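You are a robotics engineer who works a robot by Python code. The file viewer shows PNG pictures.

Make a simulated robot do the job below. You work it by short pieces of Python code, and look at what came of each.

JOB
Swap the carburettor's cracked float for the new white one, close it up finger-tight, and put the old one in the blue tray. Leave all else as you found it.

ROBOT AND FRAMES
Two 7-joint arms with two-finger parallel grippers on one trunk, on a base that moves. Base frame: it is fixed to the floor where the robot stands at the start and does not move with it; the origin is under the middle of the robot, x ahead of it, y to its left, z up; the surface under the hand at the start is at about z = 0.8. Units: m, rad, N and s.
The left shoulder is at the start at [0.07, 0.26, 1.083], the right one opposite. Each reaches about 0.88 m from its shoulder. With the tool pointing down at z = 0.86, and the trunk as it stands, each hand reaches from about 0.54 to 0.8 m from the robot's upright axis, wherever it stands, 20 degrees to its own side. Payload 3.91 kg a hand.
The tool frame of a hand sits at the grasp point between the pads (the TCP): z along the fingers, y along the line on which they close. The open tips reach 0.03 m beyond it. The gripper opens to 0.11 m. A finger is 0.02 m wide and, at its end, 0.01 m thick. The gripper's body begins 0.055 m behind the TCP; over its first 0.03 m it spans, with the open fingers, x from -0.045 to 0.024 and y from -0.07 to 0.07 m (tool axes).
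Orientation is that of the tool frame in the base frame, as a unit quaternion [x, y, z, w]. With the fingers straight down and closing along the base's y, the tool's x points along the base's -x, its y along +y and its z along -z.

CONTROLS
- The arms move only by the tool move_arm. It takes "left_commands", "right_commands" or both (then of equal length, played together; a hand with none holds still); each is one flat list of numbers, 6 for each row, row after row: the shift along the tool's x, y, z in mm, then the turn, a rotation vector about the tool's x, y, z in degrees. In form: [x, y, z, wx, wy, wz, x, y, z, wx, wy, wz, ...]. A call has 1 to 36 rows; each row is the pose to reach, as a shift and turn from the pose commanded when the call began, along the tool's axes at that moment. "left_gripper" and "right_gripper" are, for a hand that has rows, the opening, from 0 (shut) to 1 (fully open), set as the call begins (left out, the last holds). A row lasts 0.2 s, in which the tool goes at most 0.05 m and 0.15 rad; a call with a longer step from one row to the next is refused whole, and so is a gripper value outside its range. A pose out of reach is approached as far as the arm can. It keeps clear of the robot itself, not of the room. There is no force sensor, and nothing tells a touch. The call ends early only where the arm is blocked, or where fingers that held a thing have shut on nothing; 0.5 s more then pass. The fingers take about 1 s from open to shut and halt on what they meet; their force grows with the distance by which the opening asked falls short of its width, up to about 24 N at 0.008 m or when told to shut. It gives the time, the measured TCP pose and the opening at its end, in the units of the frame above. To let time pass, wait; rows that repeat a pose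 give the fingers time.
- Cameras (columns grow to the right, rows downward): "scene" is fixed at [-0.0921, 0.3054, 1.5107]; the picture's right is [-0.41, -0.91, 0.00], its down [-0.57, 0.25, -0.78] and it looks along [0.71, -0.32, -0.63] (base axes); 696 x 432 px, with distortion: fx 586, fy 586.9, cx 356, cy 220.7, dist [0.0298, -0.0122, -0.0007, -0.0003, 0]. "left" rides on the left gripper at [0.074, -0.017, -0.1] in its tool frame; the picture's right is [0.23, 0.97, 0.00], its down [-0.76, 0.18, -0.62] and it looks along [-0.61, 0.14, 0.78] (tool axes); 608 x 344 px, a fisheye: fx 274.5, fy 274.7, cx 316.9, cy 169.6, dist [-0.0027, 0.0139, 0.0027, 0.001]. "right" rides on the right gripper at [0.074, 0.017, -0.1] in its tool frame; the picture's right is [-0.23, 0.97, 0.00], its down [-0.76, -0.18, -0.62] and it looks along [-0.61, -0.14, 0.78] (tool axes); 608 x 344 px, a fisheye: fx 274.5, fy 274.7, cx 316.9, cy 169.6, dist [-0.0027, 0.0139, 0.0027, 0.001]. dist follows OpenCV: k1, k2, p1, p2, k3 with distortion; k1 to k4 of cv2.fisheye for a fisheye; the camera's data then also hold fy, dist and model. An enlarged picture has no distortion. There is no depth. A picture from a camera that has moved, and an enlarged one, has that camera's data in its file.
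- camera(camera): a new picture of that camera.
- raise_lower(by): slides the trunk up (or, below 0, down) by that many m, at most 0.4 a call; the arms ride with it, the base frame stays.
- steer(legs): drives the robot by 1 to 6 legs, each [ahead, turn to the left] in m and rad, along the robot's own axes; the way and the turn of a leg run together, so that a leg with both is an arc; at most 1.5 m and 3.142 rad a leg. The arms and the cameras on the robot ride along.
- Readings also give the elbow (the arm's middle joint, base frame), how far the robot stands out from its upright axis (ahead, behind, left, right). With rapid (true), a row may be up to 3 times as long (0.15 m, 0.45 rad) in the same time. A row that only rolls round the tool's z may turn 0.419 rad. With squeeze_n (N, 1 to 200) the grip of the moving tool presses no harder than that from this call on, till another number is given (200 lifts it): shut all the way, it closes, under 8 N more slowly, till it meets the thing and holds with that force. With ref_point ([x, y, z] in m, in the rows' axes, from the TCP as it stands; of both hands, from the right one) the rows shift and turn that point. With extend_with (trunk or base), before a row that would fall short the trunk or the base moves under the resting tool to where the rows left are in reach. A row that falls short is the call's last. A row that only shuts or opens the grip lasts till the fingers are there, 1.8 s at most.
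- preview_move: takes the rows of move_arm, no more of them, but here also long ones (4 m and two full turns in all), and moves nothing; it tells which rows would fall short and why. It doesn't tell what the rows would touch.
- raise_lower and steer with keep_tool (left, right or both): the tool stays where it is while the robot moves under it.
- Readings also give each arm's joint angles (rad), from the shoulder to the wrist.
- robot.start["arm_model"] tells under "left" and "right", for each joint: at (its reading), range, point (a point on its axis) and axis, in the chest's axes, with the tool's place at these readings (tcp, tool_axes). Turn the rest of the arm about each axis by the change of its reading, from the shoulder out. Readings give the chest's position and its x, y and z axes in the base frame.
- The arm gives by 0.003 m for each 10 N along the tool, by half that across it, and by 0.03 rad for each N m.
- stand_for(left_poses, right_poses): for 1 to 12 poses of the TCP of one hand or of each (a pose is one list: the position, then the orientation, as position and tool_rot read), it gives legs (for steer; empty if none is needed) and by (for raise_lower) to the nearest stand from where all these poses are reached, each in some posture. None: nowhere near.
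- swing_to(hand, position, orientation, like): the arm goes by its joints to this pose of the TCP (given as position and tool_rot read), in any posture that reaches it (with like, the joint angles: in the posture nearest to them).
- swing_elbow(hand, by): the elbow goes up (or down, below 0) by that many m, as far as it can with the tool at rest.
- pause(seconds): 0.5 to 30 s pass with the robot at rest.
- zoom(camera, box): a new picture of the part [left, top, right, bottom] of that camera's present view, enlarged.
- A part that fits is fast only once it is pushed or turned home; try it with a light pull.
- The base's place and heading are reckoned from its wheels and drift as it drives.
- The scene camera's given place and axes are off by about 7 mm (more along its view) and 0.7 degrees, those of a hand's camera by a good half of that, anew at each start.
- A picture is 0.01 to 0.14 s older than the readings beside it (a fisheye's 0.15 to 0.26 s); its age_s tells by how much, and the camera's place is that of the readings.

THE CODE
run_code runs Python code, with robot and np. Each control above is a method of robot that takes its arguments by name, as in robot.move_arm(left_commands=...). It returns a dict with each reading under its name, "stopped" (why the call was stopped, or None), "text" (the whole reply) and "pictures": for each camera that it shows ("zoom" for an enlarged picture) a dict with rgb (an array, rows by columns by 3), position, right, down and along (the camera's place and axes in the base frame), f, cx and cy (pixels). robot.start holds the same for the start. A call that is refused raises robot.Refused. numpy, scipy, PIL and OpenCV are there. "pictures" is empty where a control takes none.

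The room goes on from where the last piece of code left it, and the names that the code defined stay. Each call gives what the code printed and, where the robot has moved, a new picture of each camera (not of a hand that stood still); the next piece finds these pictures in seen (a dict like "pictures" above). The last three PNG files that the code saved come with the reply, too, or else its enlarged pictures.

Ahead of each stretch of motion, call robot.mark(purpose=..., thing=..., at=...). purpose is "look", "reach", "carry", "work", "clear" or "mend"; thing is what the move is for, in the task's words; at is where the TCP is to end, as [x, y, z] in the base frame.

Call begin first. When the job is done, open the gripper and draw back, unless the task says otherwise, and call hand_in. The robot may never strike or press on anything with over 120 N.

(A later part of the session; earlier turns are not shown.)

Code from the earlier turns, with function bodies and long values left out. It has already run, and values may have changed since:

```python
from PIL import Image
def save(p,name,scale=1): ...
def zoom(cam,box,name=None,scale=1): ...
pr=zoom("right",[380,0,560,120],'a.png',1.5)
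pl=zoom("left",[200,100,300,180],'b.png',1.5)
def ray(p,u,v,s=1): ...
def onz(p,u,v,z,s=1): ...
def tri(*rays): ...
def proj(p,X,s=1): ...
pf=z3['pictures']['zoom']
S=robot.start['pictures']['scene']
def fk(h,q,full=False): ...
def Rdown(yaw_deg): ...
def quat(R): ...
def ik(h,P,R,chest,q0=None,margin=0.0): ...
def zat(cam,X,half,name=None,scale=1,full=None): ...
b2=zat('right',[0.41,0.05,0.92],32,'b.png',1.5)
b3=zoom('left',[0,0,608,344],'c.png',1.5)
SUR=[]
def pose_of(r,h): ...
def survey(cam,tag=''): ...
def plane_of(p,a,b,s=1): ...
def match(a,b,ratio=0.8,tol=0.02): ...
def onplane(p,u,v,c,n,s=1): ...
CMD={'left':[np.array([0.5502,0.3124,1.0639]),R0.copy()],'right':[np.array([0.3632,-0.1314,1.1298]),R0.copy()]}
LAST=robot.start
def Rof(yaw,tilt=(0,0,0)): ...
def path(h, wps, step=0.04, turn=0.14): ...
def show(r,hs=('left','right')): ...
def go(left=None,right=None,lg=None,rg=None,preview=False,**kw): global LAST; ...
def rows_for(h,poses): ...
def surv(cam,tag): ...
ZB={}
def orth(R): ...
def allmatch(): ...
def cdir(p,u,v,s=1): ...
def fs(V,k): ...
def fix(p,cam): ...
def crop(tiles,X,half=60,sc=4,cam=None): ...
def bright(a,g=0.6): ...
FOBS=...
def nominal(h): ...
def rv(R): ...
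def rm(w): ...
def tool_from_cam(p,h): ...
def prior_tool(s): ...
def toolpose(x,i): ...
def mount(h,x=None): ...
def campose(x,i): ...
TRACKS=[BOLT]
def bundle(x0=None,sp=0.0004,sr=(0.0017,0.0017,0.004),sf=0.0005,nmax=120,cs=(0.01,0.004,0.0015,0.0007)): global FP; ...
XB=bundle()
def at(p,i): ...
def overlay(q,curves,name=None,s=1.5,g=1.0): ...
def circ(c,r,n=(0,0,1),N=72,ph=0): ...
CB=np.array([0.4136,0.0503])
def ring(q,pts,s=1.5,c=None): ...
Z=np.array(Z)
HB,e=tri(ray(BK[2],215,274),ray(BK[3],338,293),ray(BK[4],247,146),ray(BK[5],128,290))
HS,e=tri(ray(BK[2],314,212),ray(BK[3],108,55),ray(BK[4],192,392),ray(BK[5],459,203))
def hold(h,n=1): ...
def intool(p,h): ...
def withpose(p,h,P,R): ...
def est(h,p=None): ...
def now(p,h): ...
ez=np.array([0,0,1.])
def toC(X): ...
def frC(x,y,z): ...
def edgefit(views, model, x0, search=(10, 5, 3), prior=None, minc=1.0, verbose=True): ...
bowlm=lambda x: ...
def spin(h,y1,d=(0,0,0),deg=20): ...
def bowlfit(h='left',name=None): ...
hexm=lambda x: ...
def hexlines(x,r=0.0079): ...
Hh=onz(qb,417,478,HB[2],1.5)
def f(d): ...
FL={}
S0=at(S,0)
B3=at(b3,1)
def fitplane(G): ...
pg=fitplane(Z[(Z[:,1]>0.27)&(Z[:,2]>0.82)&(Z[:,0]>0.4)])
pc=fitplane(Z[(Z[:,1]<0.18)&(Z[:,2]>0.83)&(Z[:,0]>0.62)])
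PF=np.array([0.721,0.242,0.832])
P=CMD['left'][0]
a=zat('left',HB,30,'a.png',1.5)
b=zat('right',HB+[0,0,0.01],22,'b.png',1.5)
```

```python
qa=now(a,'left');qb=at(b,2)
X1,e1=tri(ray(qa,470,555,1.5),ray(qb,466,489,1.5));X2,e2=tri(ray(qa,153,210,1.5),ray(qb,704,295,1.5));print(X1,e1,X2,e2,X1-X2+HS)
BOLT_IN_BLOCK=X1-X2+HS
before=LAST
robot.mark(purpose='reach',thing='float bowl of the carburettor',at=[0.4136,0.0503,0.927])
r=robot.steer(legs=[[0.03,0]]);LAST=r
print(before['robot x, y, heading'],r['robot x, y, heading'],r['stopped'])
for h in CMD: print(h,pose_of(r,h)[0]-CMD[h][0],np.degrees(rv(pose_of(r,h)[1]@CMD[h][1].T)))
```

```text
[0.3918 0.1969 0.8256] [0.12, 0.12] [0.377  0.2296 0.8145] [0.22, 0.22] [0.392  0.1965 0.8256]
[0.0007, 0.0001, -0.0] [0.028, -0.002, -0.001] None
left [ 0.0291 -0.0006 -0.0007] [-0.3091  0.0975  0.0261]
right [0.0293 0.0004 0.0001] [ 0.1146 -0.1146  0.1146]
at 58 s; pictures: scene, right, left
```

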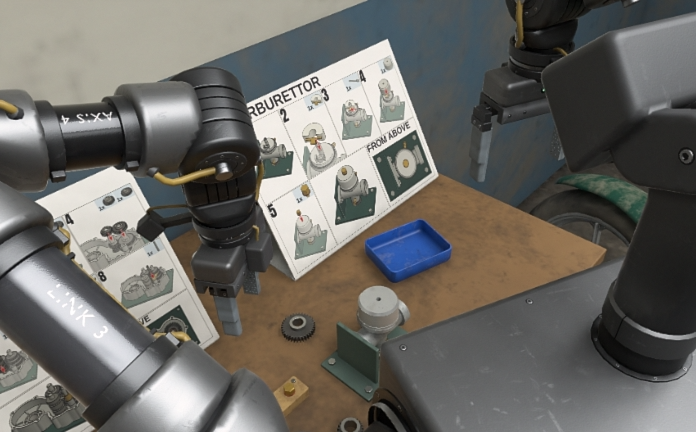

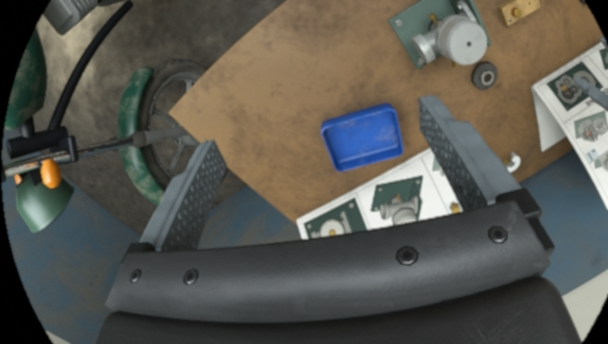

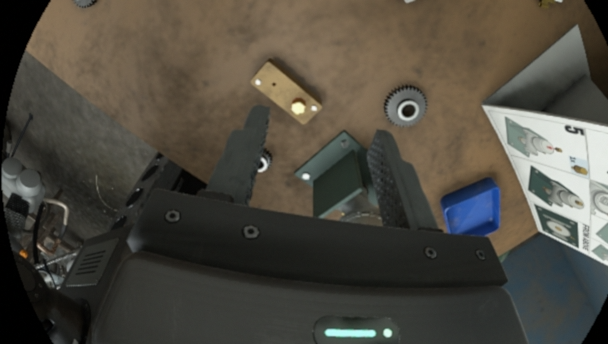

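```python
for h in CMD: CMD[h][0]=CMD[h][0]+[0.0292,0,0]
robot.mark(purpose='reach',thing='float bowl of the carburettor',at=[0.4136,0.0503,0.927])
go(right=path('right',[([0.405,-0.02,1.05],-35)]),rg=0.09)
s=surv('right','R1');ZB['R1']=zat('right',[0.415,0.054,0.91],45,'a.png',1.5)
go(right=path('right',[([0.4136,0.0503,0.972],-65.5,None,0.03)]),rg=0.075)
s=surv('right','R2');ZB['R2']=zat('right',[0.415,0.054,0.91],75,'b.png',1.5)
zs2=zat('scene',[0.41,0.05,0.93],38,'c.png',1.5)
```

```text
t 59.9 stopped None chest [0.0296, -0.0011, 1.0838]
right [ 0.4057 -0.0206  1.0494] err mm [ 0.7 -0.6 -0.6] rot err deg [0.   0.   0.09] w 0.0899 q [2.353, 0.101, -1.688, 1.986, -1.182, 0.691, -2.124]
t 61.3 stopped None chest [0.0292, -0.0008, 1.0834]
right [0.4147 0.049  0.9715] err mm [ 1.1 -1.3 -0.5] rot err deg [ 0.03  0.25 -0.  ] w 0.075 q [2.171, -0.103, -1.716, 1.852, -1.185, 0.517, -1.557]
at 61 s; pictures: scene, right, a.png, b.png, c.png
```

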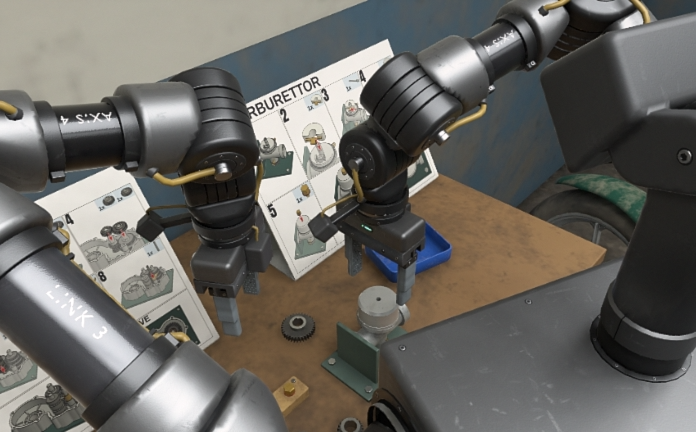

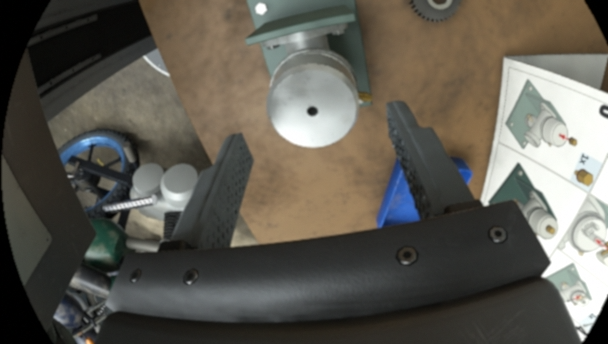

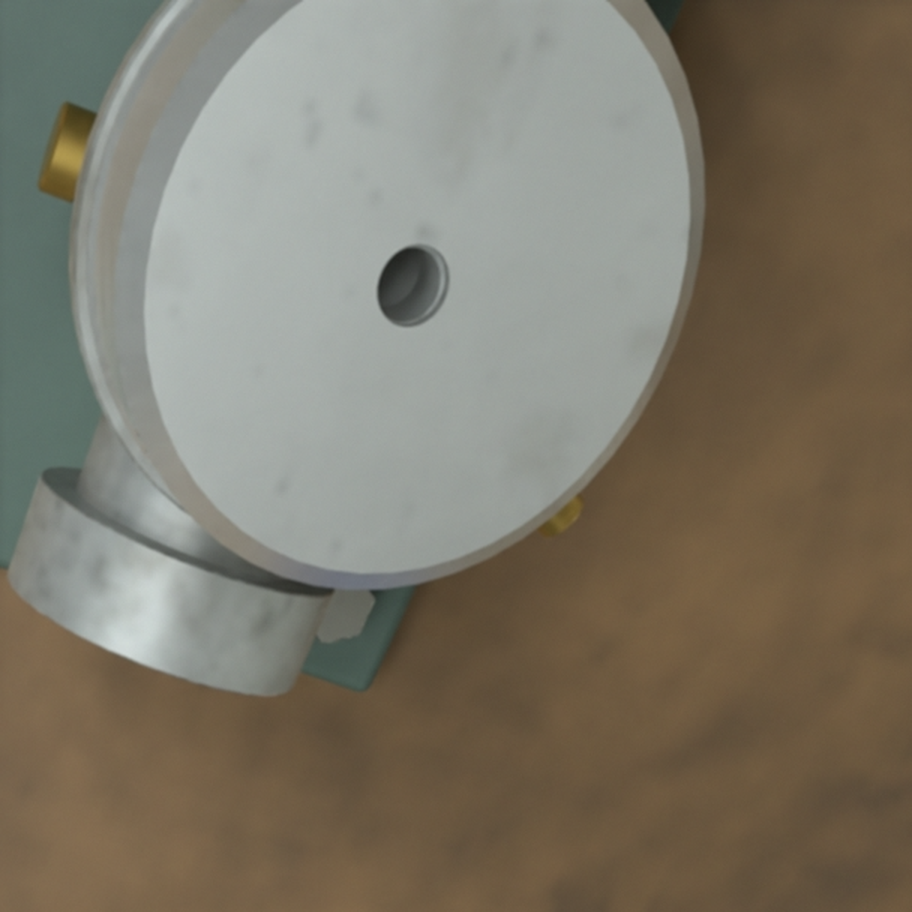

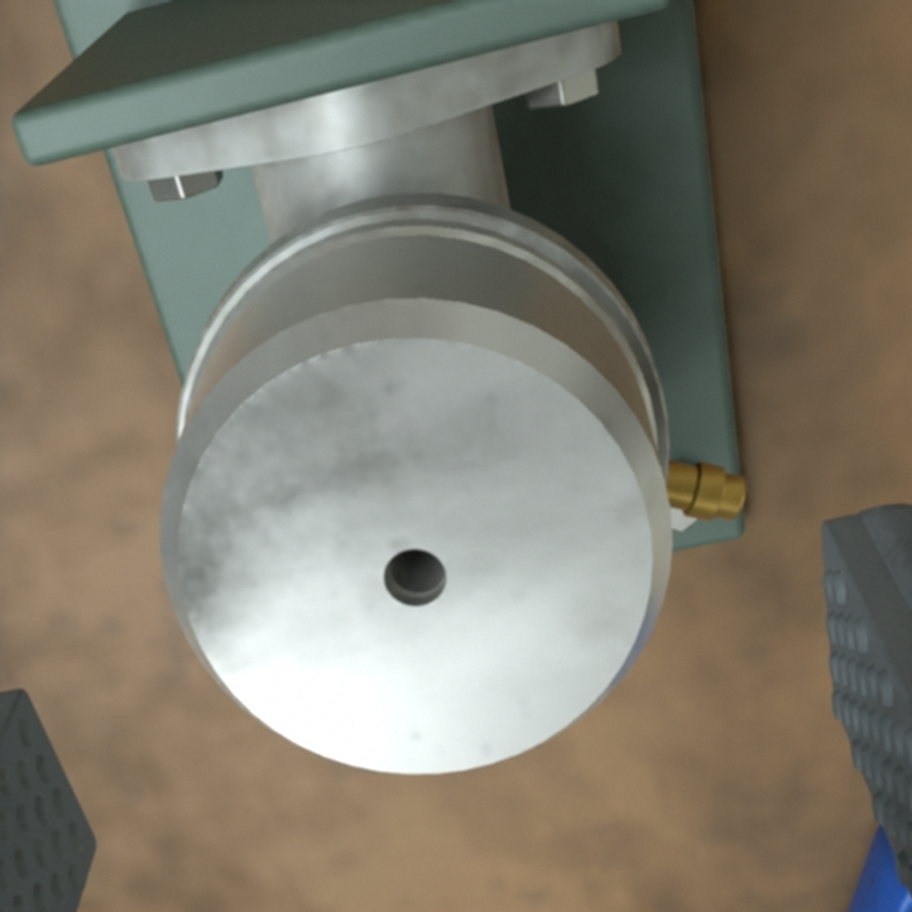

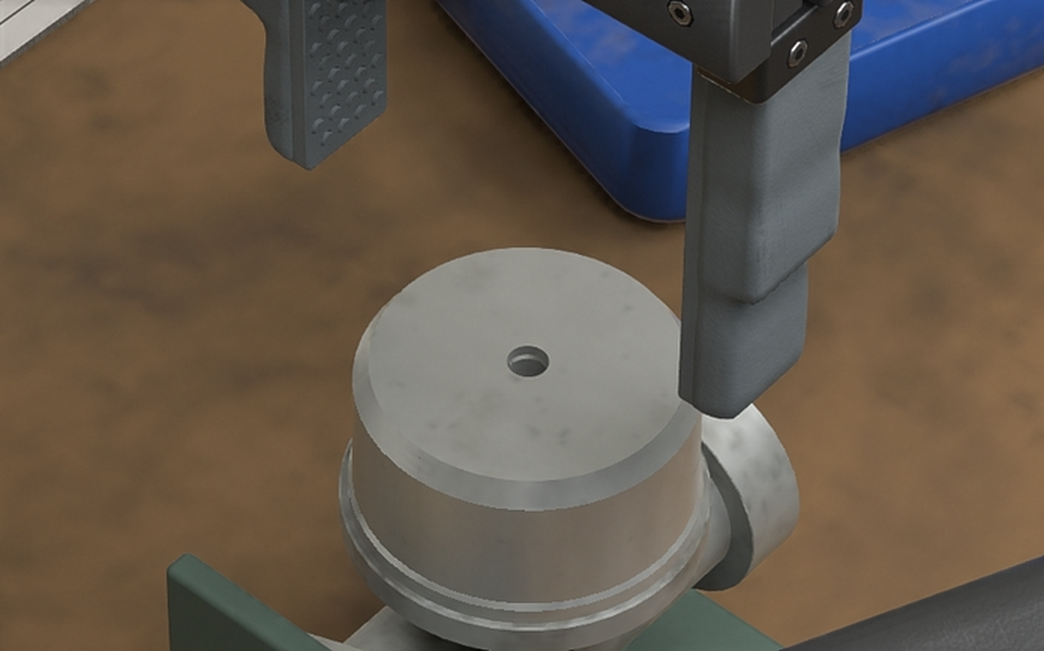

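```python
allmatch();print()
q=ZB['R2']
FOBS+=[(7,7,1,-0.0375,cdir(q,23,689,1.5)),(7,7,-1,-0.0375,cdir(q,96,840,1.5)),(7,7,1,0.0375,cdir(q,822,521,1.5)),(0,7,1,0.0375,cdir(zs2,307,170,1.5)),(0,7,-1,0.0375,cdir(zs2,386,111,1.5)),(0,7,1,-0.0375,cdir(zs2,679,398,1.5))]
tr=[]
for i,p in ((3,ZB['L1']),(4,ZB['L2']),(5,ZB['L3']),(6,ZB['R1']),(7,ZB['R2']),(2,b2),(0,zs2)):
    q=at(p,i) if i<6 else withpose(p,'right',*prior_tool(SUR[i]))
    x=edgefit([q],lambda x:bowlm(x)[:1],[0,0,0],search=(16,8,4,2))
    c=np.r_[CB,0.9171]+x/1000;d=np.stack([q['right'],q['down'],q['along']])@(c-q['position']);tr.append((i,d/np.linalg.norm(d)))
TRACKS.append(tr)
XBold=XB.copy()
XB=bundle(XB,sp=0.0006,sr=(0.0017,0.0017,0.005),cs=(0.004,0.0015,0.0007))
for T in TRACKS: print(tri(*[(campose(XB,i)[0],campose(XB,i)[1]@d/np.linalg.norm(d)) for i,d in T]))
Image.new('RGB',(8,8)).save('a.png')
```

```text
0 6 251; 0 7 186; 1 6 72; 1 7 57; 2 6 361; 2 7 81; 3 6 70; 3 7 109; 4 6 88; 4 7 106; 5 6 94; 5 7 68; 6 7 277; 
edgefit [-0.206 -0.482 -0.587] n 201 inl 0.99
edgefit [0.027 0.087 0.181] n 201 inl 1.0
edgefit [-0.008 -0.106  0.158] n 177 inl 0.96
edgefit [ 0.74  -1.568  1.498] n 164 inl 1.0
edgefit [-1.327 -0.979  1.279] n 195 inl 0.99
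edgefit [-0.088 -0.161  0.236] n 196 inl 0.98
edgefit [-0.286  0.273  0.237] n 169 inl 0.91
scene [ 0.43 -0.45 -6.87] [-0.013 -0.186  0.402] sd [0.95 0.9  1.23] [0.051 0.069 0.056] f -0.0
left [-3.41 -0.4  -6.92] [-0.065  0.293  0.125] sd [0.21 0.45 0.61] [0.051 0.074 0.072] f -0.0004
right [ 2.06 -2.64  6.39] [-0.173 -0.408  0.069] sd [0.23 0.46 0.6 ] [0.07  0.082 0.068] f -0.0004
start left | cmd [ 1.  -0.4 -0.3] [-0.2   0.13 -0.39] | read [ 0.1 -0.1  0.5] [-0.09  0.12 -0.5 ] | cam [ 0.3 -2.   0.3] [-0.28  0.09 -0.29]
start right | cmd [-1.2 -0.7  0.1] [0.09 0.03 0.2 ] | read [-0.8 -1.  -0.4] [-0.03  0.03  0.08] | cam [-0.5 -0.2 -0.7] [ 0.11 -0.    0.26]
L1 left | cmd [-0.6 -1.4  0.9] [ 0.14 -0.26 -0.02] | read [-0.4 -0.6  0.7] [ 0.03 -0.06  0.23] | cam [0.2 0.9 0.3] [ 0.02 -0.08  0.11]
L2 left | cmd [-0.   0.2 -0. ] [0.16 0.13 0.55] | read [-0.3 -0.   0.5] [-0.    0.09  0.55] | cam [0.8 0.2 1. ] [-0.03  0.1   0.55]
L3 left | cmd [ 0.3 -0.3 -0.1] [ 0.19 -0.11  0.56] | read [-0.6  0.2  0.2] [-0.05 -0.22  0.84] | cam [ 0.7 -0.   0.2] [-0.06 -0.24  0.86]
R1 right | cmd [-0.1  0.9 -0.4] [-0.04  0.13  0.13] | read [-0.8  1.5  0.2] [-0.04  0.13  0.04] | cam [-1.   1.9 -0.4] [-0.14  0.15  0.13]
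R2 right | cmd [ 1.6 -0.3 -0.3] [-0.06  0.21  0.32] | read [0.5 1.  0.2] [-0.09 -0.04  0.33] | cam [ 0.9  0.4 -2.5] [-0.09  0.    0.3 ]
{(0, 1): 0.1, (0, 2): 0.21, (0, 3): 0.31, (0, 4): 0.23, (0, 5): 0.44, (1, 2): 0.53, (1, 3): 0.62, (1, 4): 0.9, (1, 5): 0.35, (2, 3): 0.27, (2, 4): 2.4, (2, 5): 0.31, (3, 4): 0.53, (3, 5): 0.35, (4, 5): 2.18, (0, 6): 0.28, (0, 7): 0.41, (1, 6): 0.71, (1, 7): 0.84, (2, 6): 0.39, (2, 7): 1.29, (3, 6): 0.76, (3, 7): 0.71, (4, 6): 19.46, (4, 7): 41.43, (5, 6): 0.46, (5, 7): 39.96, (6, 7): 0.54}
extra [1.  1.9 0.9 1.3 1.  1.  0.7 0.5 0.3 0.3 0.4 3.4 0.9 0.5 2.1 6.1 1.7 3.8
 0.7 1.3 1.6 2.4 0.9 1.1 1.6 0.8 2.  1.3 0.4 1.  1.1 1.1 1.5 5.2 0.5 1.9
 0.8 3.1 0.5 0.5 1.2 0.7 1.  1.1 1.9] finger [-0.4378  0.867  -0.0023]
(array([0.4134, 0.05  , 0.9284]), [0.03, 0.1, 0.1, 0.11, 0.17])
(array([0.3922, 0.1958, 0.8156]), [0.5, 0.04, 0.17, 0.11, 0.3])
(array([0.4134, 0.05  , 0.9177]), [0.04, 0.09, 0.12, 0.07, 0.11, 0.14, 0.2])
at 61 s; pictures: a.png
```

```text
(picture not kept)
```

```python
CB=np.array([0.4134,0.0500]);C0=np.array([*CB,0]);ZT=0.9177
BOLT_IN_BLOCK=BOLT_IN_BLOCK+np.array([0.3922,0.1958,0.8156])-HB;HS=HS+np.array([0.3922,0.1958,0.8156])-HB;HB=np.array([0.3922,0.1958,0.8156])
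bowlm=lambda x:[circ(np.r_[CB,ZT]+x[:3]/1000,0.02597,N=200),circ(np.r_[CB,ZT-0.004]+x[:3]/1000,0.02847,N=200)]
for i,k in ((3,'L1'),(4,'L2'),(5,'L3'),(6,'R1'),(7,'R2')): edgefit([at(ZB[k],i)],bowlm,[0,0,0])
robot.mark(purpose='reach',thing='float bowl of the carburettor',at=[0.4124,0.0502,0.9255])
go(right=path('right',[([0.4124,0.0502,0.945],None,None,0.014),([0.4124,0.0502,0.9255],None,None,0.01)]))
def bowlfit(h='left',name=None,half=60,dz=0):
    a=zat(h,[0.4134,0.05,0.915+dz],half,name,1.5)
    return edgefit([withpose(a,h,*CMD[h])],bowlm,[0,0,dz*1000],search=(16,8,4,2))
x=bowlfit('right','a.png',80)
b=zat('scene',[0.41,0.05,0.91],38,'b.png',1.5)
```

```text
edgefit [0.028 0.028 0.068] n 344 inl 0.93
edgefit [0.213 0.021 0.622] n 348 inl 0.98
edgefit [-0.112 -0.119  0.498] n 352 inl 0.84
edgefit [-0.208 -0.094  0.732] n 309 inl 0.92
edgefit [-0.071  0.048  0.284] n 382 inl 0.87
t 62.6 stopped None chest [0.0297, -0.0006, 1.0834]
right [0.4153 0.0512 0.9269] err mm [2.9 1.  1.4] rot err deg [ 0.12  0.19 -0.  ] w 0.075 q [2.084, -0.124, -1.765, 1.881, -1.157, 0.407, -1.529]
edgefit [-1.721  0.065 -1.848] n 328 inl 0.84
at 63 s; pictures: scene, right, a.png, b.png
```

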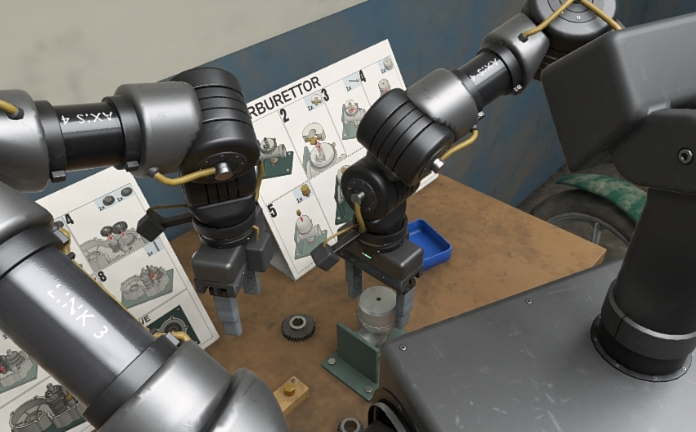

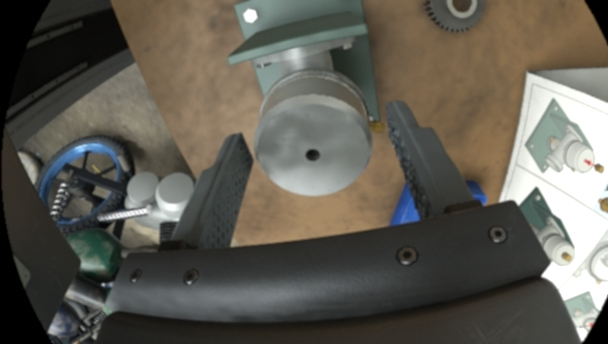

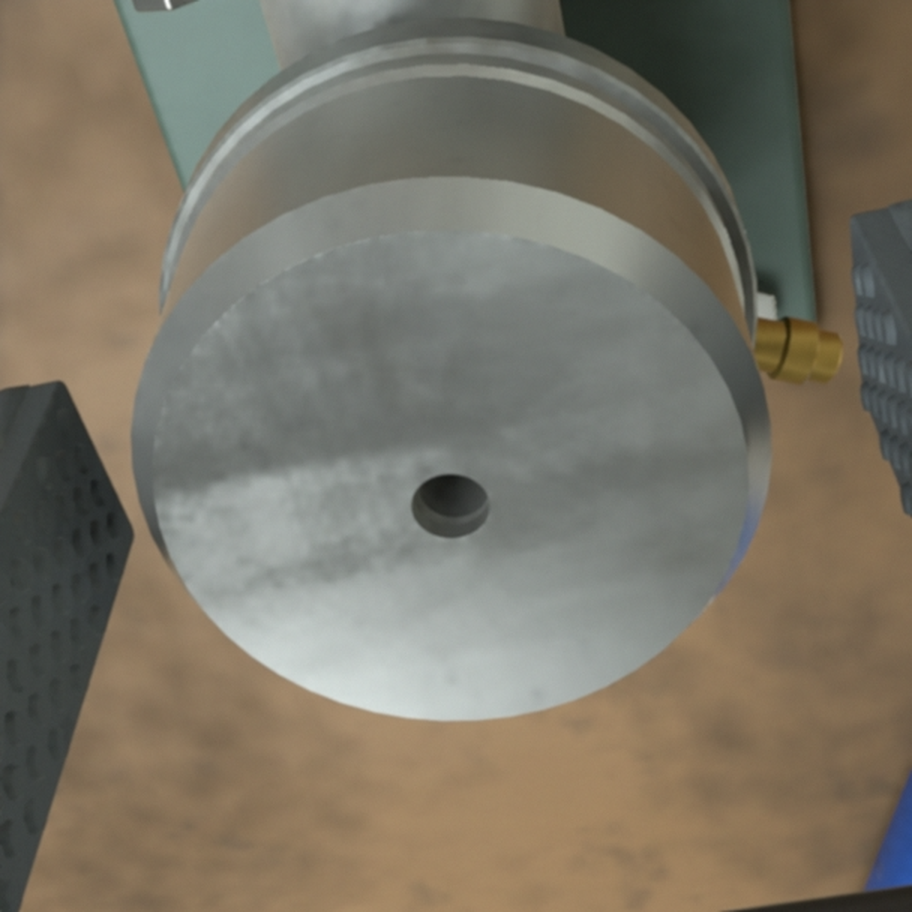

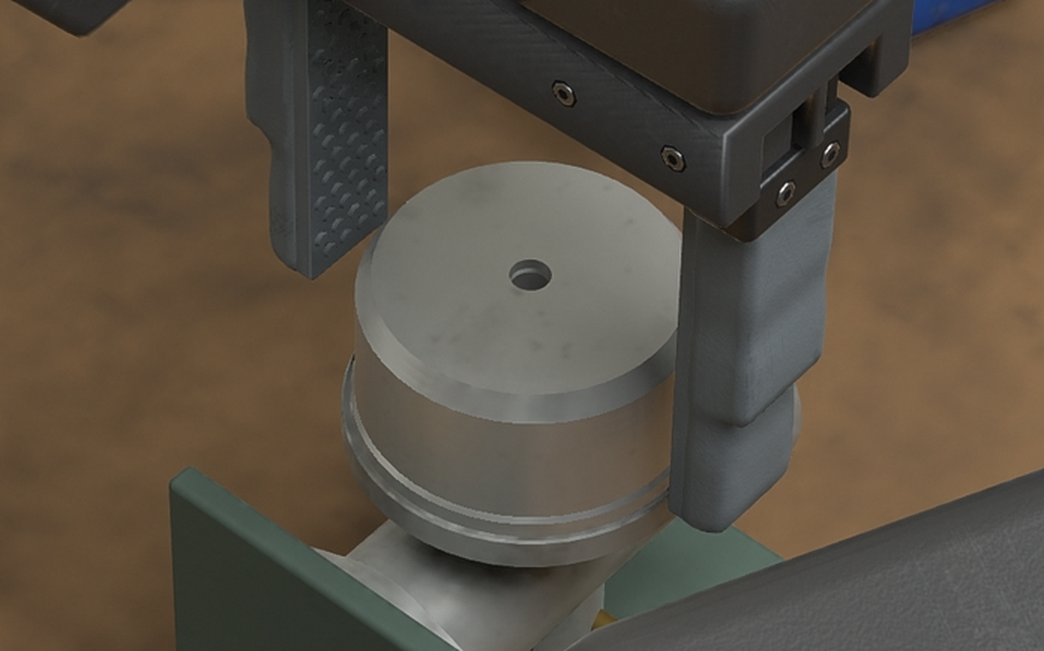

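```python
robot.mark(purpose='reach',thing='float bowl of the carburettor',at=CMD['right'][0].tolist())
go(right=hold('right'),rg=0.0,squeeze_n=16)
xg=bowlfit('right',None,80);BOWL_CMD=CMD['right'][0].copy()
BOWL_T=CMD['right'][1].T@(np.r_[CB,ZT]+xg/1000-CMD['right'][0]);print('bowl top in tool',BOWL_T)
P=CMD['right'][0]
robot.mark(purpose='carry',thing='float bowl to the bench',at=[0.44,-0.14,0.842])
go(right=path('right',[(P+[0,0,0.009],None,None,0.003),(P+[0,0,0.05],None,None,0.011)]))
x=bowlfit('right','a.png',80,0.05)
b=zat('scene',[0.41,0.05,0.92],38,'b.png',1.5)
```

```text
t 63.8 stopped None chest [0.0294, -0.0007, 1.0834]
right [0.4153 0.0508 0.9266] err mm [2.9 0.6 1.1] rot err deg [ 0.12  0.19 -0.  ] w 0.0573 q [2.084, -0.126, -1.763, 1.883, -1.157, 0.405, -1.527]
edgefit [-0.685  0.136 -0.531] n 313 inl 0.87
bowl top in tool [-0.0002  0.0003  0.0083]
t 65.6 stopped None chest [0.0293, 0.0005, 1.0843]
right [0.4148 0.0493 0.9754] err mm [ 2.4 -0.9 -0.1] rot err deg [0.28 0.23 0.15] w 0.0573 q [2.182, -0.101, -1.719, 1.857, -1.173, 0.522, -1.552]
edgefit [-0.645  0.166 49.559] n 325 inl 0.87
at 66 s; pictures: scene, right, a.png, b.png
```

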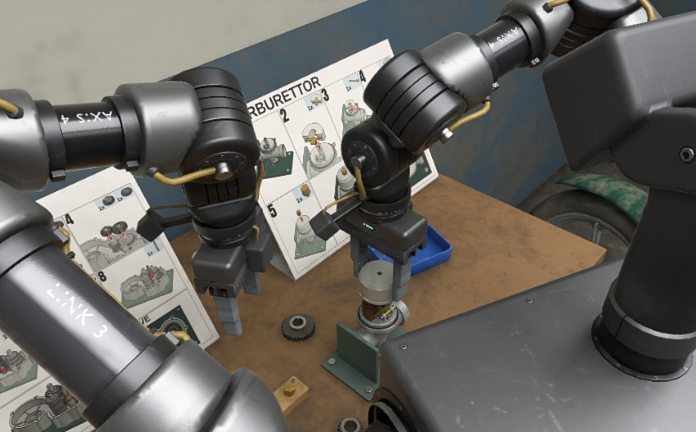

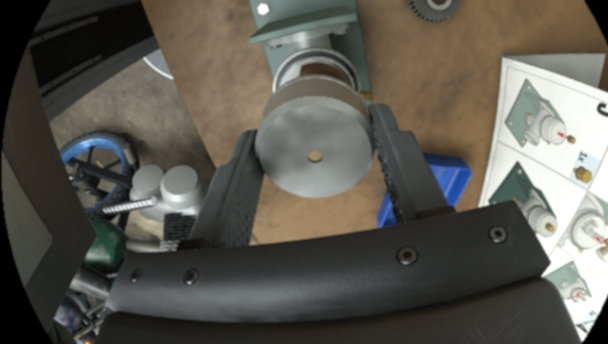

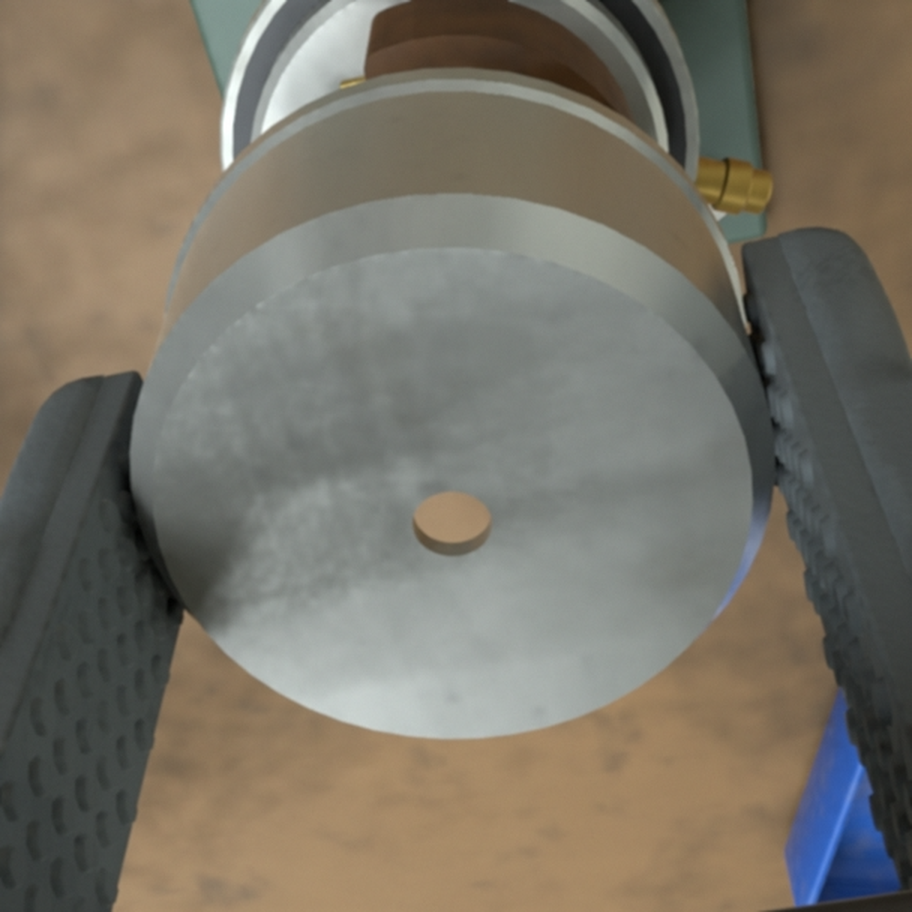

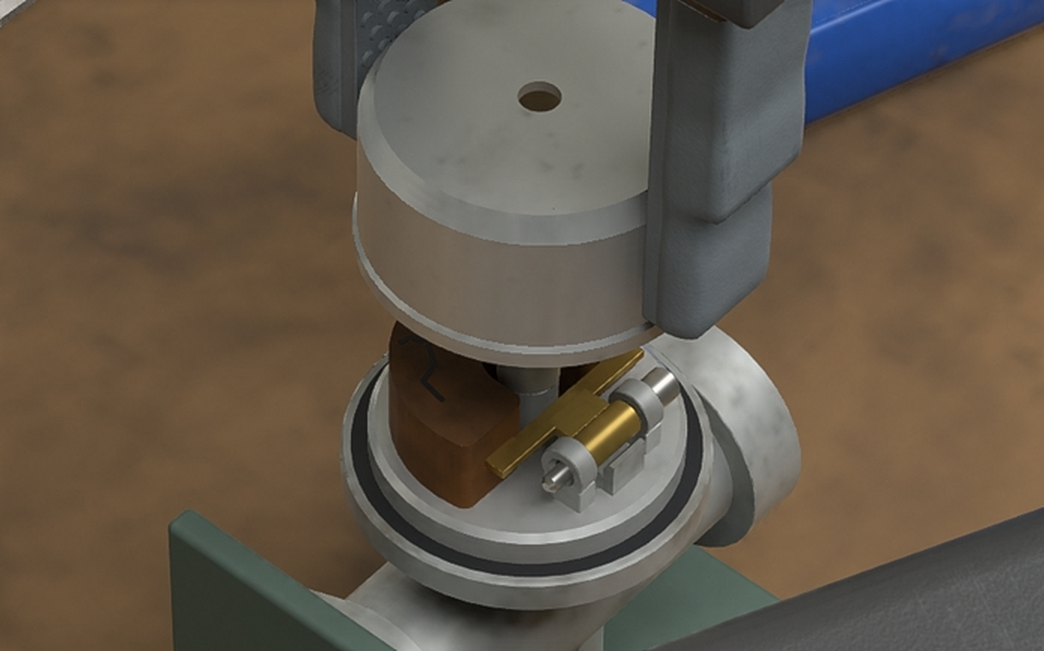

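```python
qb=at(b,0)
xx=edgefit([qb],bowlm,[0.5,-1,50],prior=[3,3,0.01],search=(16,8,4,2))
print(ring(qb,[(537,367),(352,222),(400,320)],c=CB+xx[:2]/1000))
print('rim',ring(qb,[(527,588),(341,447),(712,447)]),'gasket',ring(qb,[(527,576),(351,445),(703,445)]))
go(right=path('right',[([0.44,-0.06,0.965],),([0.455,-0.115,0.90],),([0.455,-0.115,0.84],)]),preview=True)
robot.mark(purpose='carry',thing='float bowl to the bench',at=[0.455,-0.115,0.838])
go(right=path('right',[([0.428,-0.005,0.975],None,None,0.03),([0.446,-0.08,0.95],),([0.455,-0.113,0.90],),([0.455,-0.115,0.855],None,None,0.025),([0.455,-0.115,0.843],None,None,0.006),([0.455,-0.115,0.8375],None,None,0.003)]))
a=zat('right',[0.455,-0.115,0.825],80,'a.png',1.5)
edgefit([withpose(a,'right',*CMD['right'])],bowlm,(CMD['right'][0]-BOWL_CMD)*1000+xg);print((CMD['right'][0]-BOWL_CMD)*1000+xg)
b=zat('scene',[0.455,-0.115,0.825],38,'b.png',1.5)
SC1=zat('scene',frC(0,-5,895),23,'c.png',1.5)
```

```text
edgefit [-0.773 -0.262 50.   ] n 213 inl 0.92
(array([0.9379, 0.0294]), array([ 0.13,  0.05, -0.18]))
rim (array([0.8869, 0.0309]), array([-0.01,  0.1 , -0.09])) gasket (array([0.888 , 0.0293]), array([-0.  ,  0.04, -0.04]))
8 rows: every row is in reach
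t 68.4 stopped None chest [0.0294, 0.0004, 1.0838]
right [ 0.4556 -0.1144  0.8382] err mm [0.6 0.6 0.7] rot err deg [0.22 0.13 0.15] w 0.0573 q [1.913, 0.269, -1.972, 2.115, -1.138, 0.129, -1.763]
edgefit [  41.951 -165.058  -88.473] n 329 inl 0.77
[  41.9147 -165.0643  -88.5308]
at 68 s; pictures: scene, right, a.png, b.png, c.png
```

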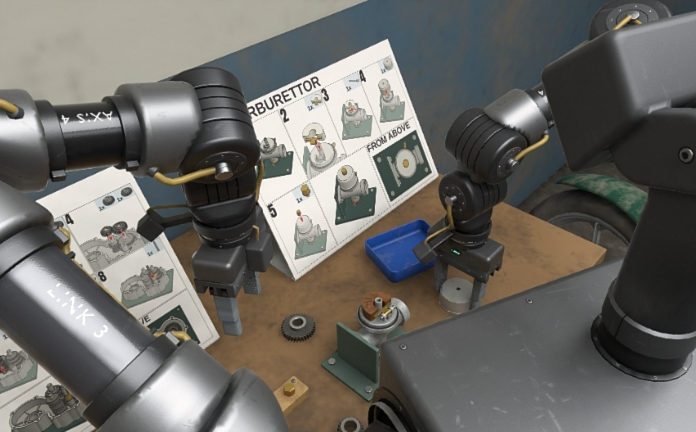

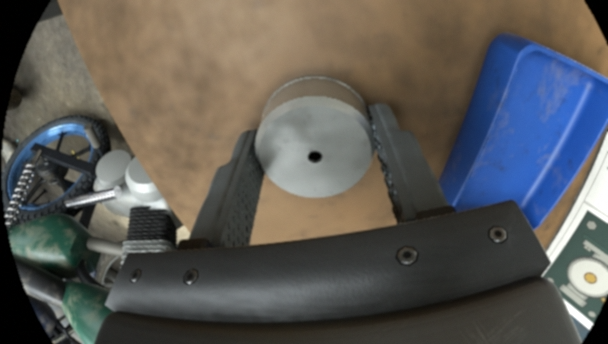

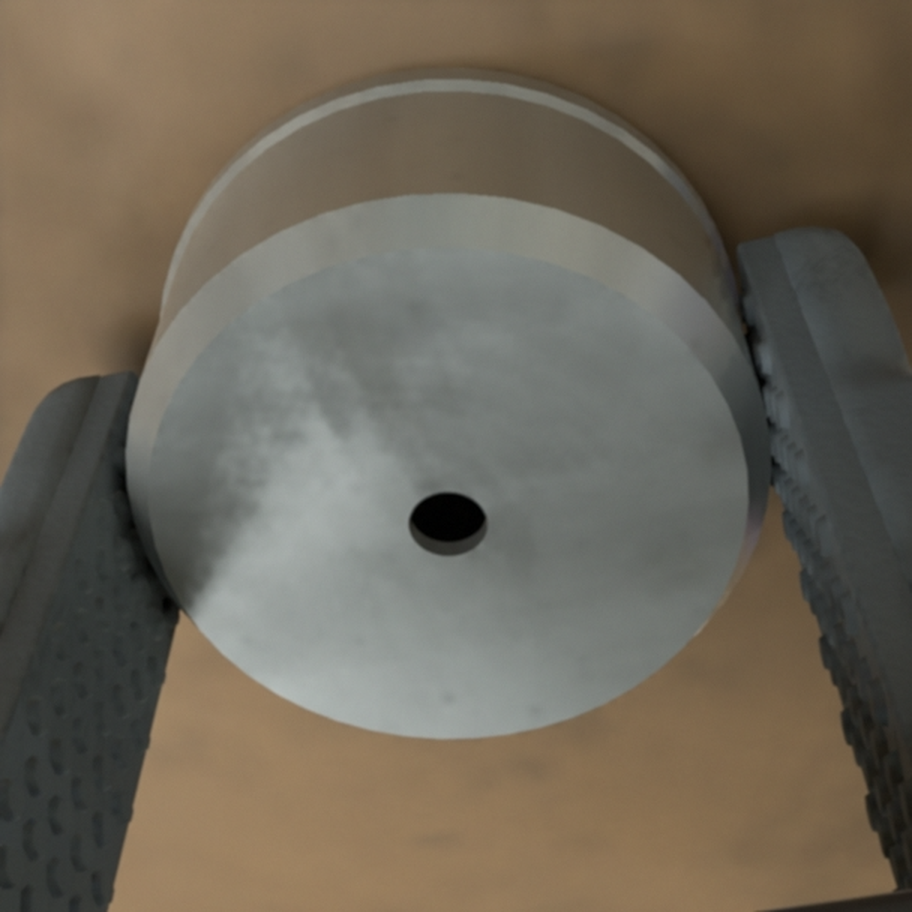

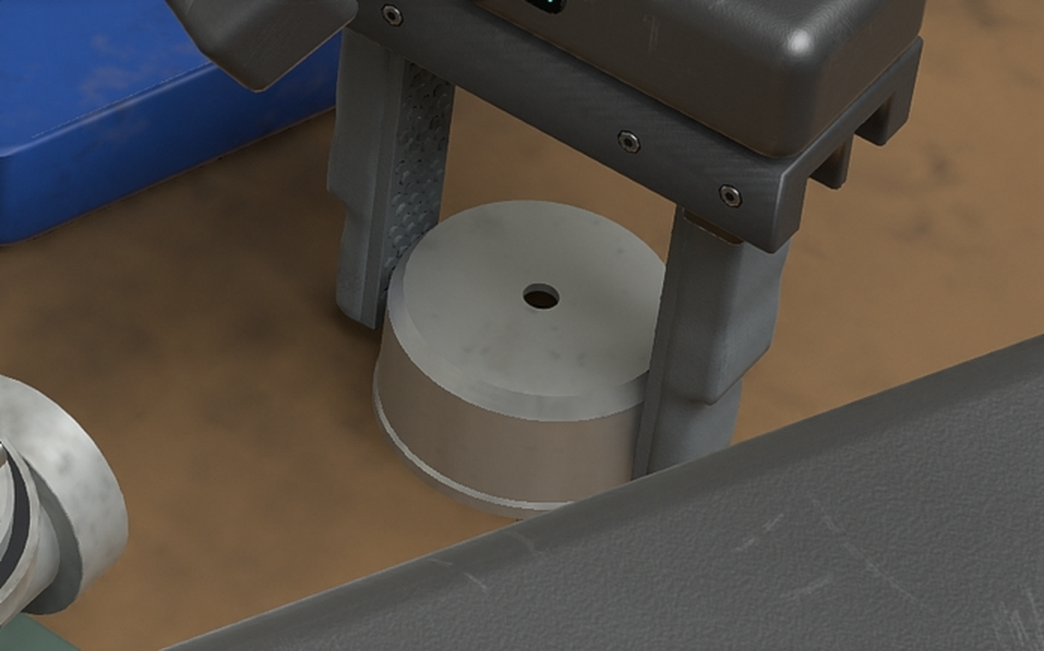

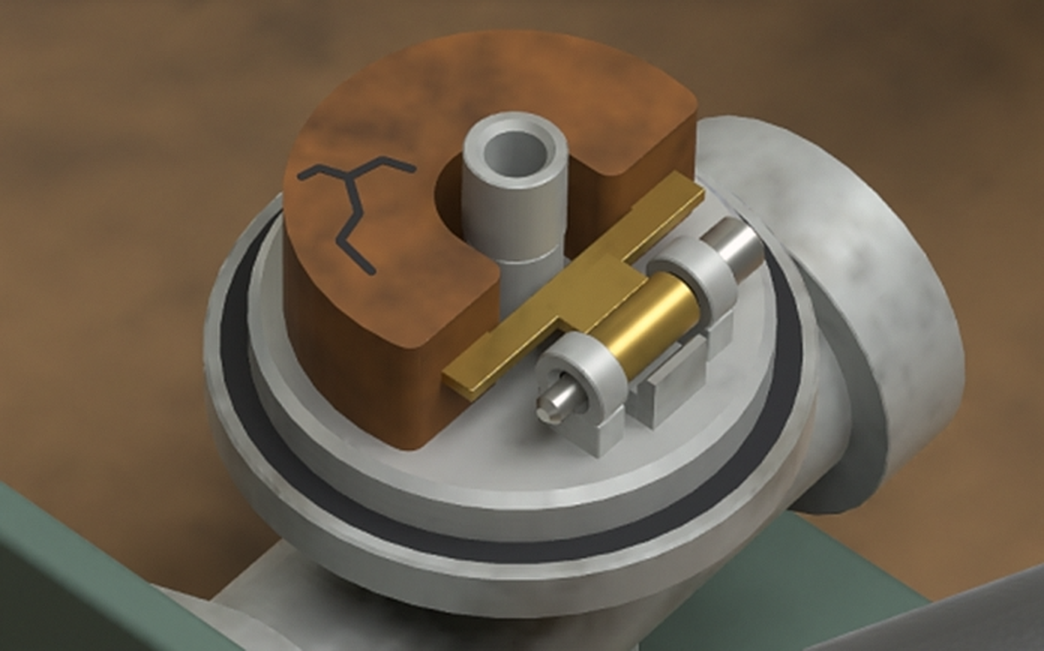

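```python
o,d=ray(at(b,0),541,296,1.5);print(tri((o,d),(np.array([0.4557,-0.115,0]),ez)))
BOWL_DOWN=CMD['right'][0].copy()
robot.mark(purpose='clear',thing='float bowl',at=[0.455,-0.115,0.89])
go(right=hold('right')+path('right',[([0.455,-0.115,0.885],None,None,0.024)]),rg=0.075)
a=zat('right',[0.455,-0.115,0.825],70)
xb=edgefit([now(a,'right')],bowlm,[42,-165,-88],search=(16,8,4,2))
robot.mark(purpose='reach',thing="float's hinge pin",at=frC(22,-16,926).tolist())
go(right=path('right',[([0.448,-0.10,0.935],),([0.435,-0.055,0.97],),(frC(62,-16,975),)]),rg=0.03)
RP1=zat('right',frC(0,-5,898),55,'a.png',1.5);RP1q=now(RP1,'right');RP1cmd=CMD['right'][0].copy()
SC2=zat('scene',frC(40,-5,930),40,'b.png',1.5)
```

```text
(array([ 0.4554, -0.1154,  0.8301]), [0.51, 0.51])
t 69.8 stopped None chest [0.0314, -0.0001, 1.0832]
right [ 0.457  -0.1141  0.885 ] err mm [2.  0.9 0. ] rot err deg [0.16 0.03 0.15] w 0.0754 q [2.018, 0.283, -1.929, 2.129, -1.15, 0.246, -1.749]
edgefit [  42.657 -166.691  -88.177] n 383 inl 0.86
t 71.5 stopped None chest [0.0314, -0.0006, 1.083]
right [ 0.4253 -0.013   0.975 ] err mm [0.7 0.1 0. ] rot err deg [-0.1   0.06  0.09] w 0.0304 q [2.187, 0.054, -1.751, 1.995, -1.173, 0.501, -1.585]
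at 72 s; pictures: scene, right, a.png, b.png
```

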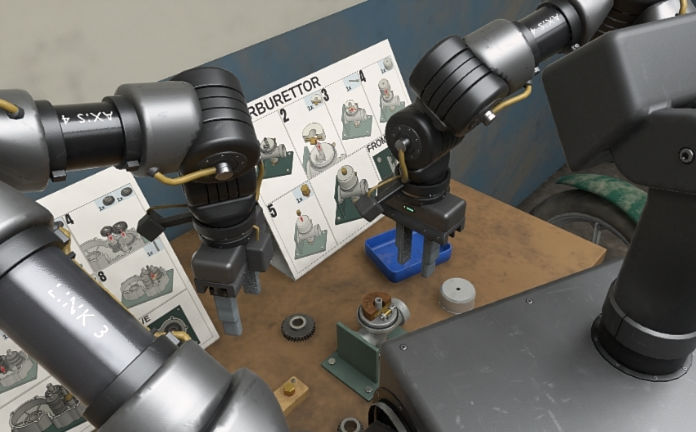

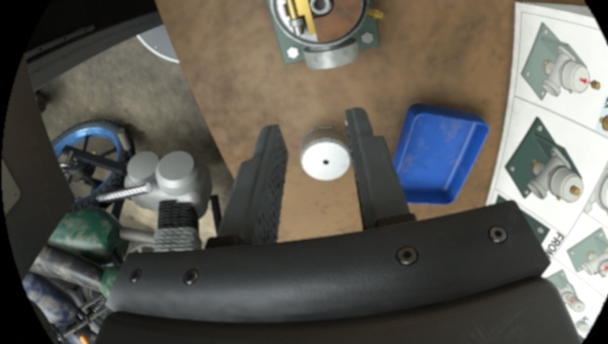

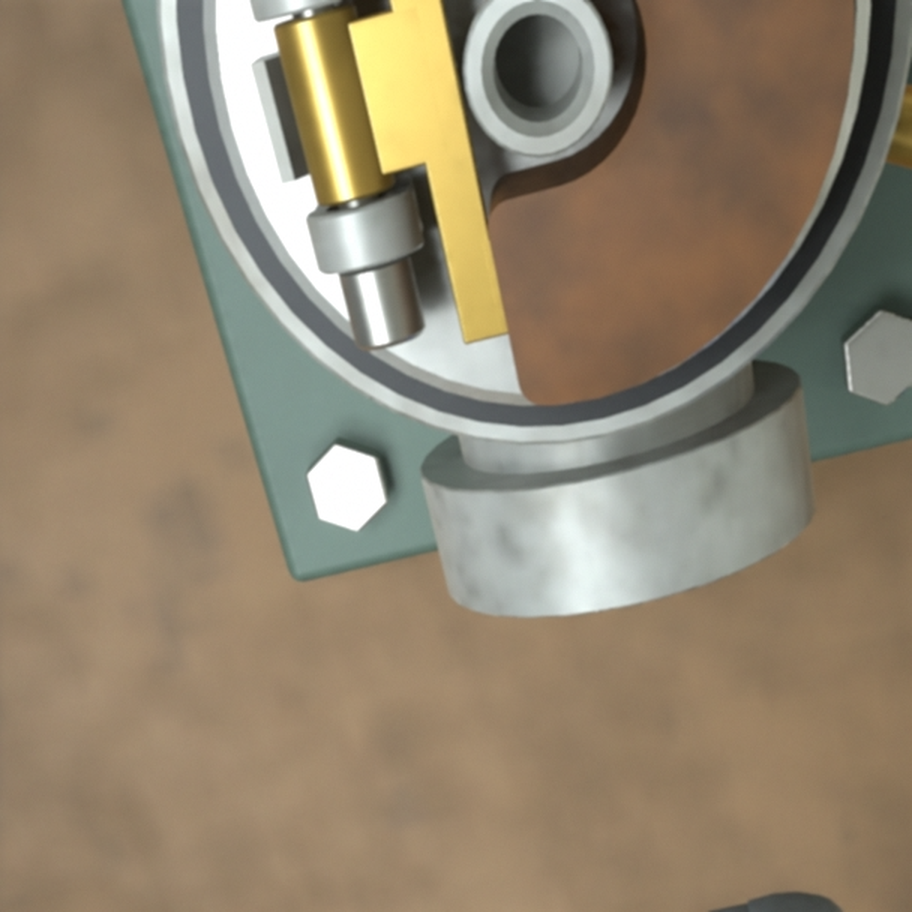

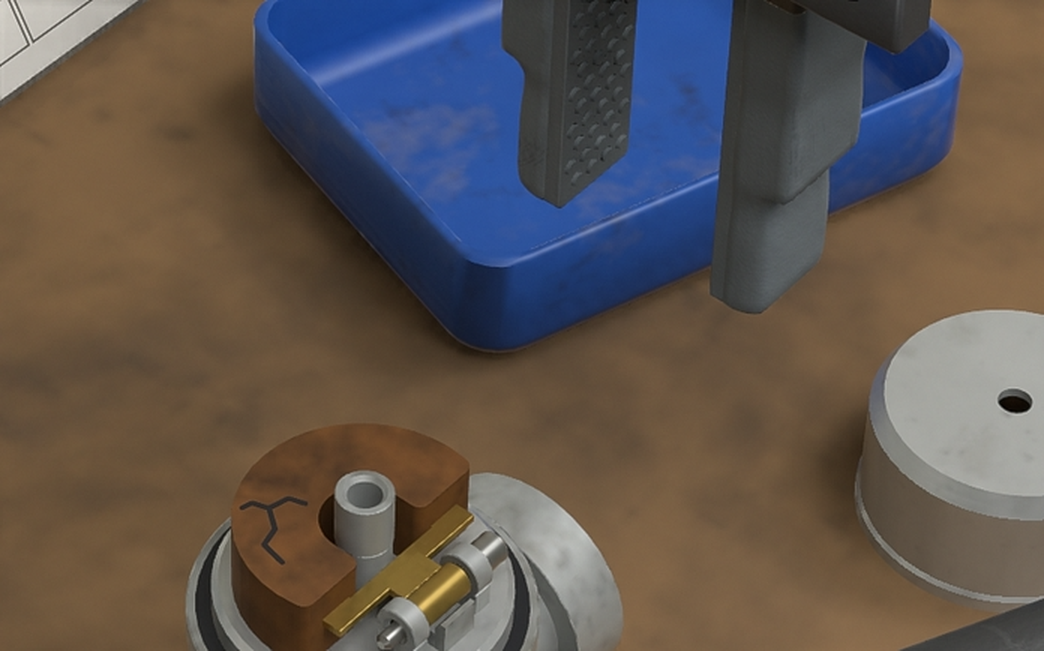

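```python
def zat(cam,X,half,name=None,scale=1,full=None):
    full=full or robot.camera(camera=cam)['pictures'][cam]
    u,v=proj(now(full,cam),np.array(X,float))[0]
    H,W=full['rgb'].shape[:2]
    hx=half*(1.6 if cam=='scene' else 1)
    u=np.clip(u,hx,W-hx);v=np.clip(v,5,H-5);hy=min(half,v,H-v)
    return zoom(cam,[u-hx,v-hy,u+hx,v+hy],name,scale)
RP1=zat('right',frC(0,-3,898),52,'a.png',1.5);RP1q=now(RP1,'right')
qs=at(SC1,0)
print('rim',ring(qs,[(511,579),(203,350),(820,350)]),'gasket out',ring(qs,[(511,564),(220,348),(803,348)]),'deck',ring(qs,[(511,491),(261,310),(763,310)]),'deck edge',ring(qs,[(511,510),(247,318),(777,318)]),'tower',ring(qs,[(515,111),(515,190),(463,150),(569,150)]))
def deckm(x): 
    d=x[:3]/1000
    return [circ(np.r_[CB,0.8871]+d,0.0309,N=200),circ(np.r_[CB,0.8880]+d,0.0293,N=200),circ(np.r_[CB,0.9160]+d,0.005,N=40)]
edgefit([qs],deckm,[0,0,0],prior=[1,1,0.01])
x=edgefit([RP1q],deckm,[0,0,0],search=(10,6,4,2),prior=[2,2,0.5]);overlay(RP1q,deckm(x),'b.png')
```

```text
rim (array([0.8876, 0.0311]), array([-0.  ,  0.01, -0.01])) gasket out (array([0.8878, 0.0294]), array([-0.  ,  0.01, -0.01])) deck (array([0.8937, 0.0252]), array([-0.01,  0.06, -0.06])) deck edge (array([0.8925, 0.0266]), array([-0.  ,  0.05, -0.04])) tower (array([0.9152, 0.0053]), array([ 0.05,  0.05, -0.08, -0.03]))
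edgefit [-0.097  0.12   0.   ] n 355 inl 0.58
edgefit [0.617 0.279 0.049] n 105 inl 0.53
at 72 s; pictures: a.png, b.png
```

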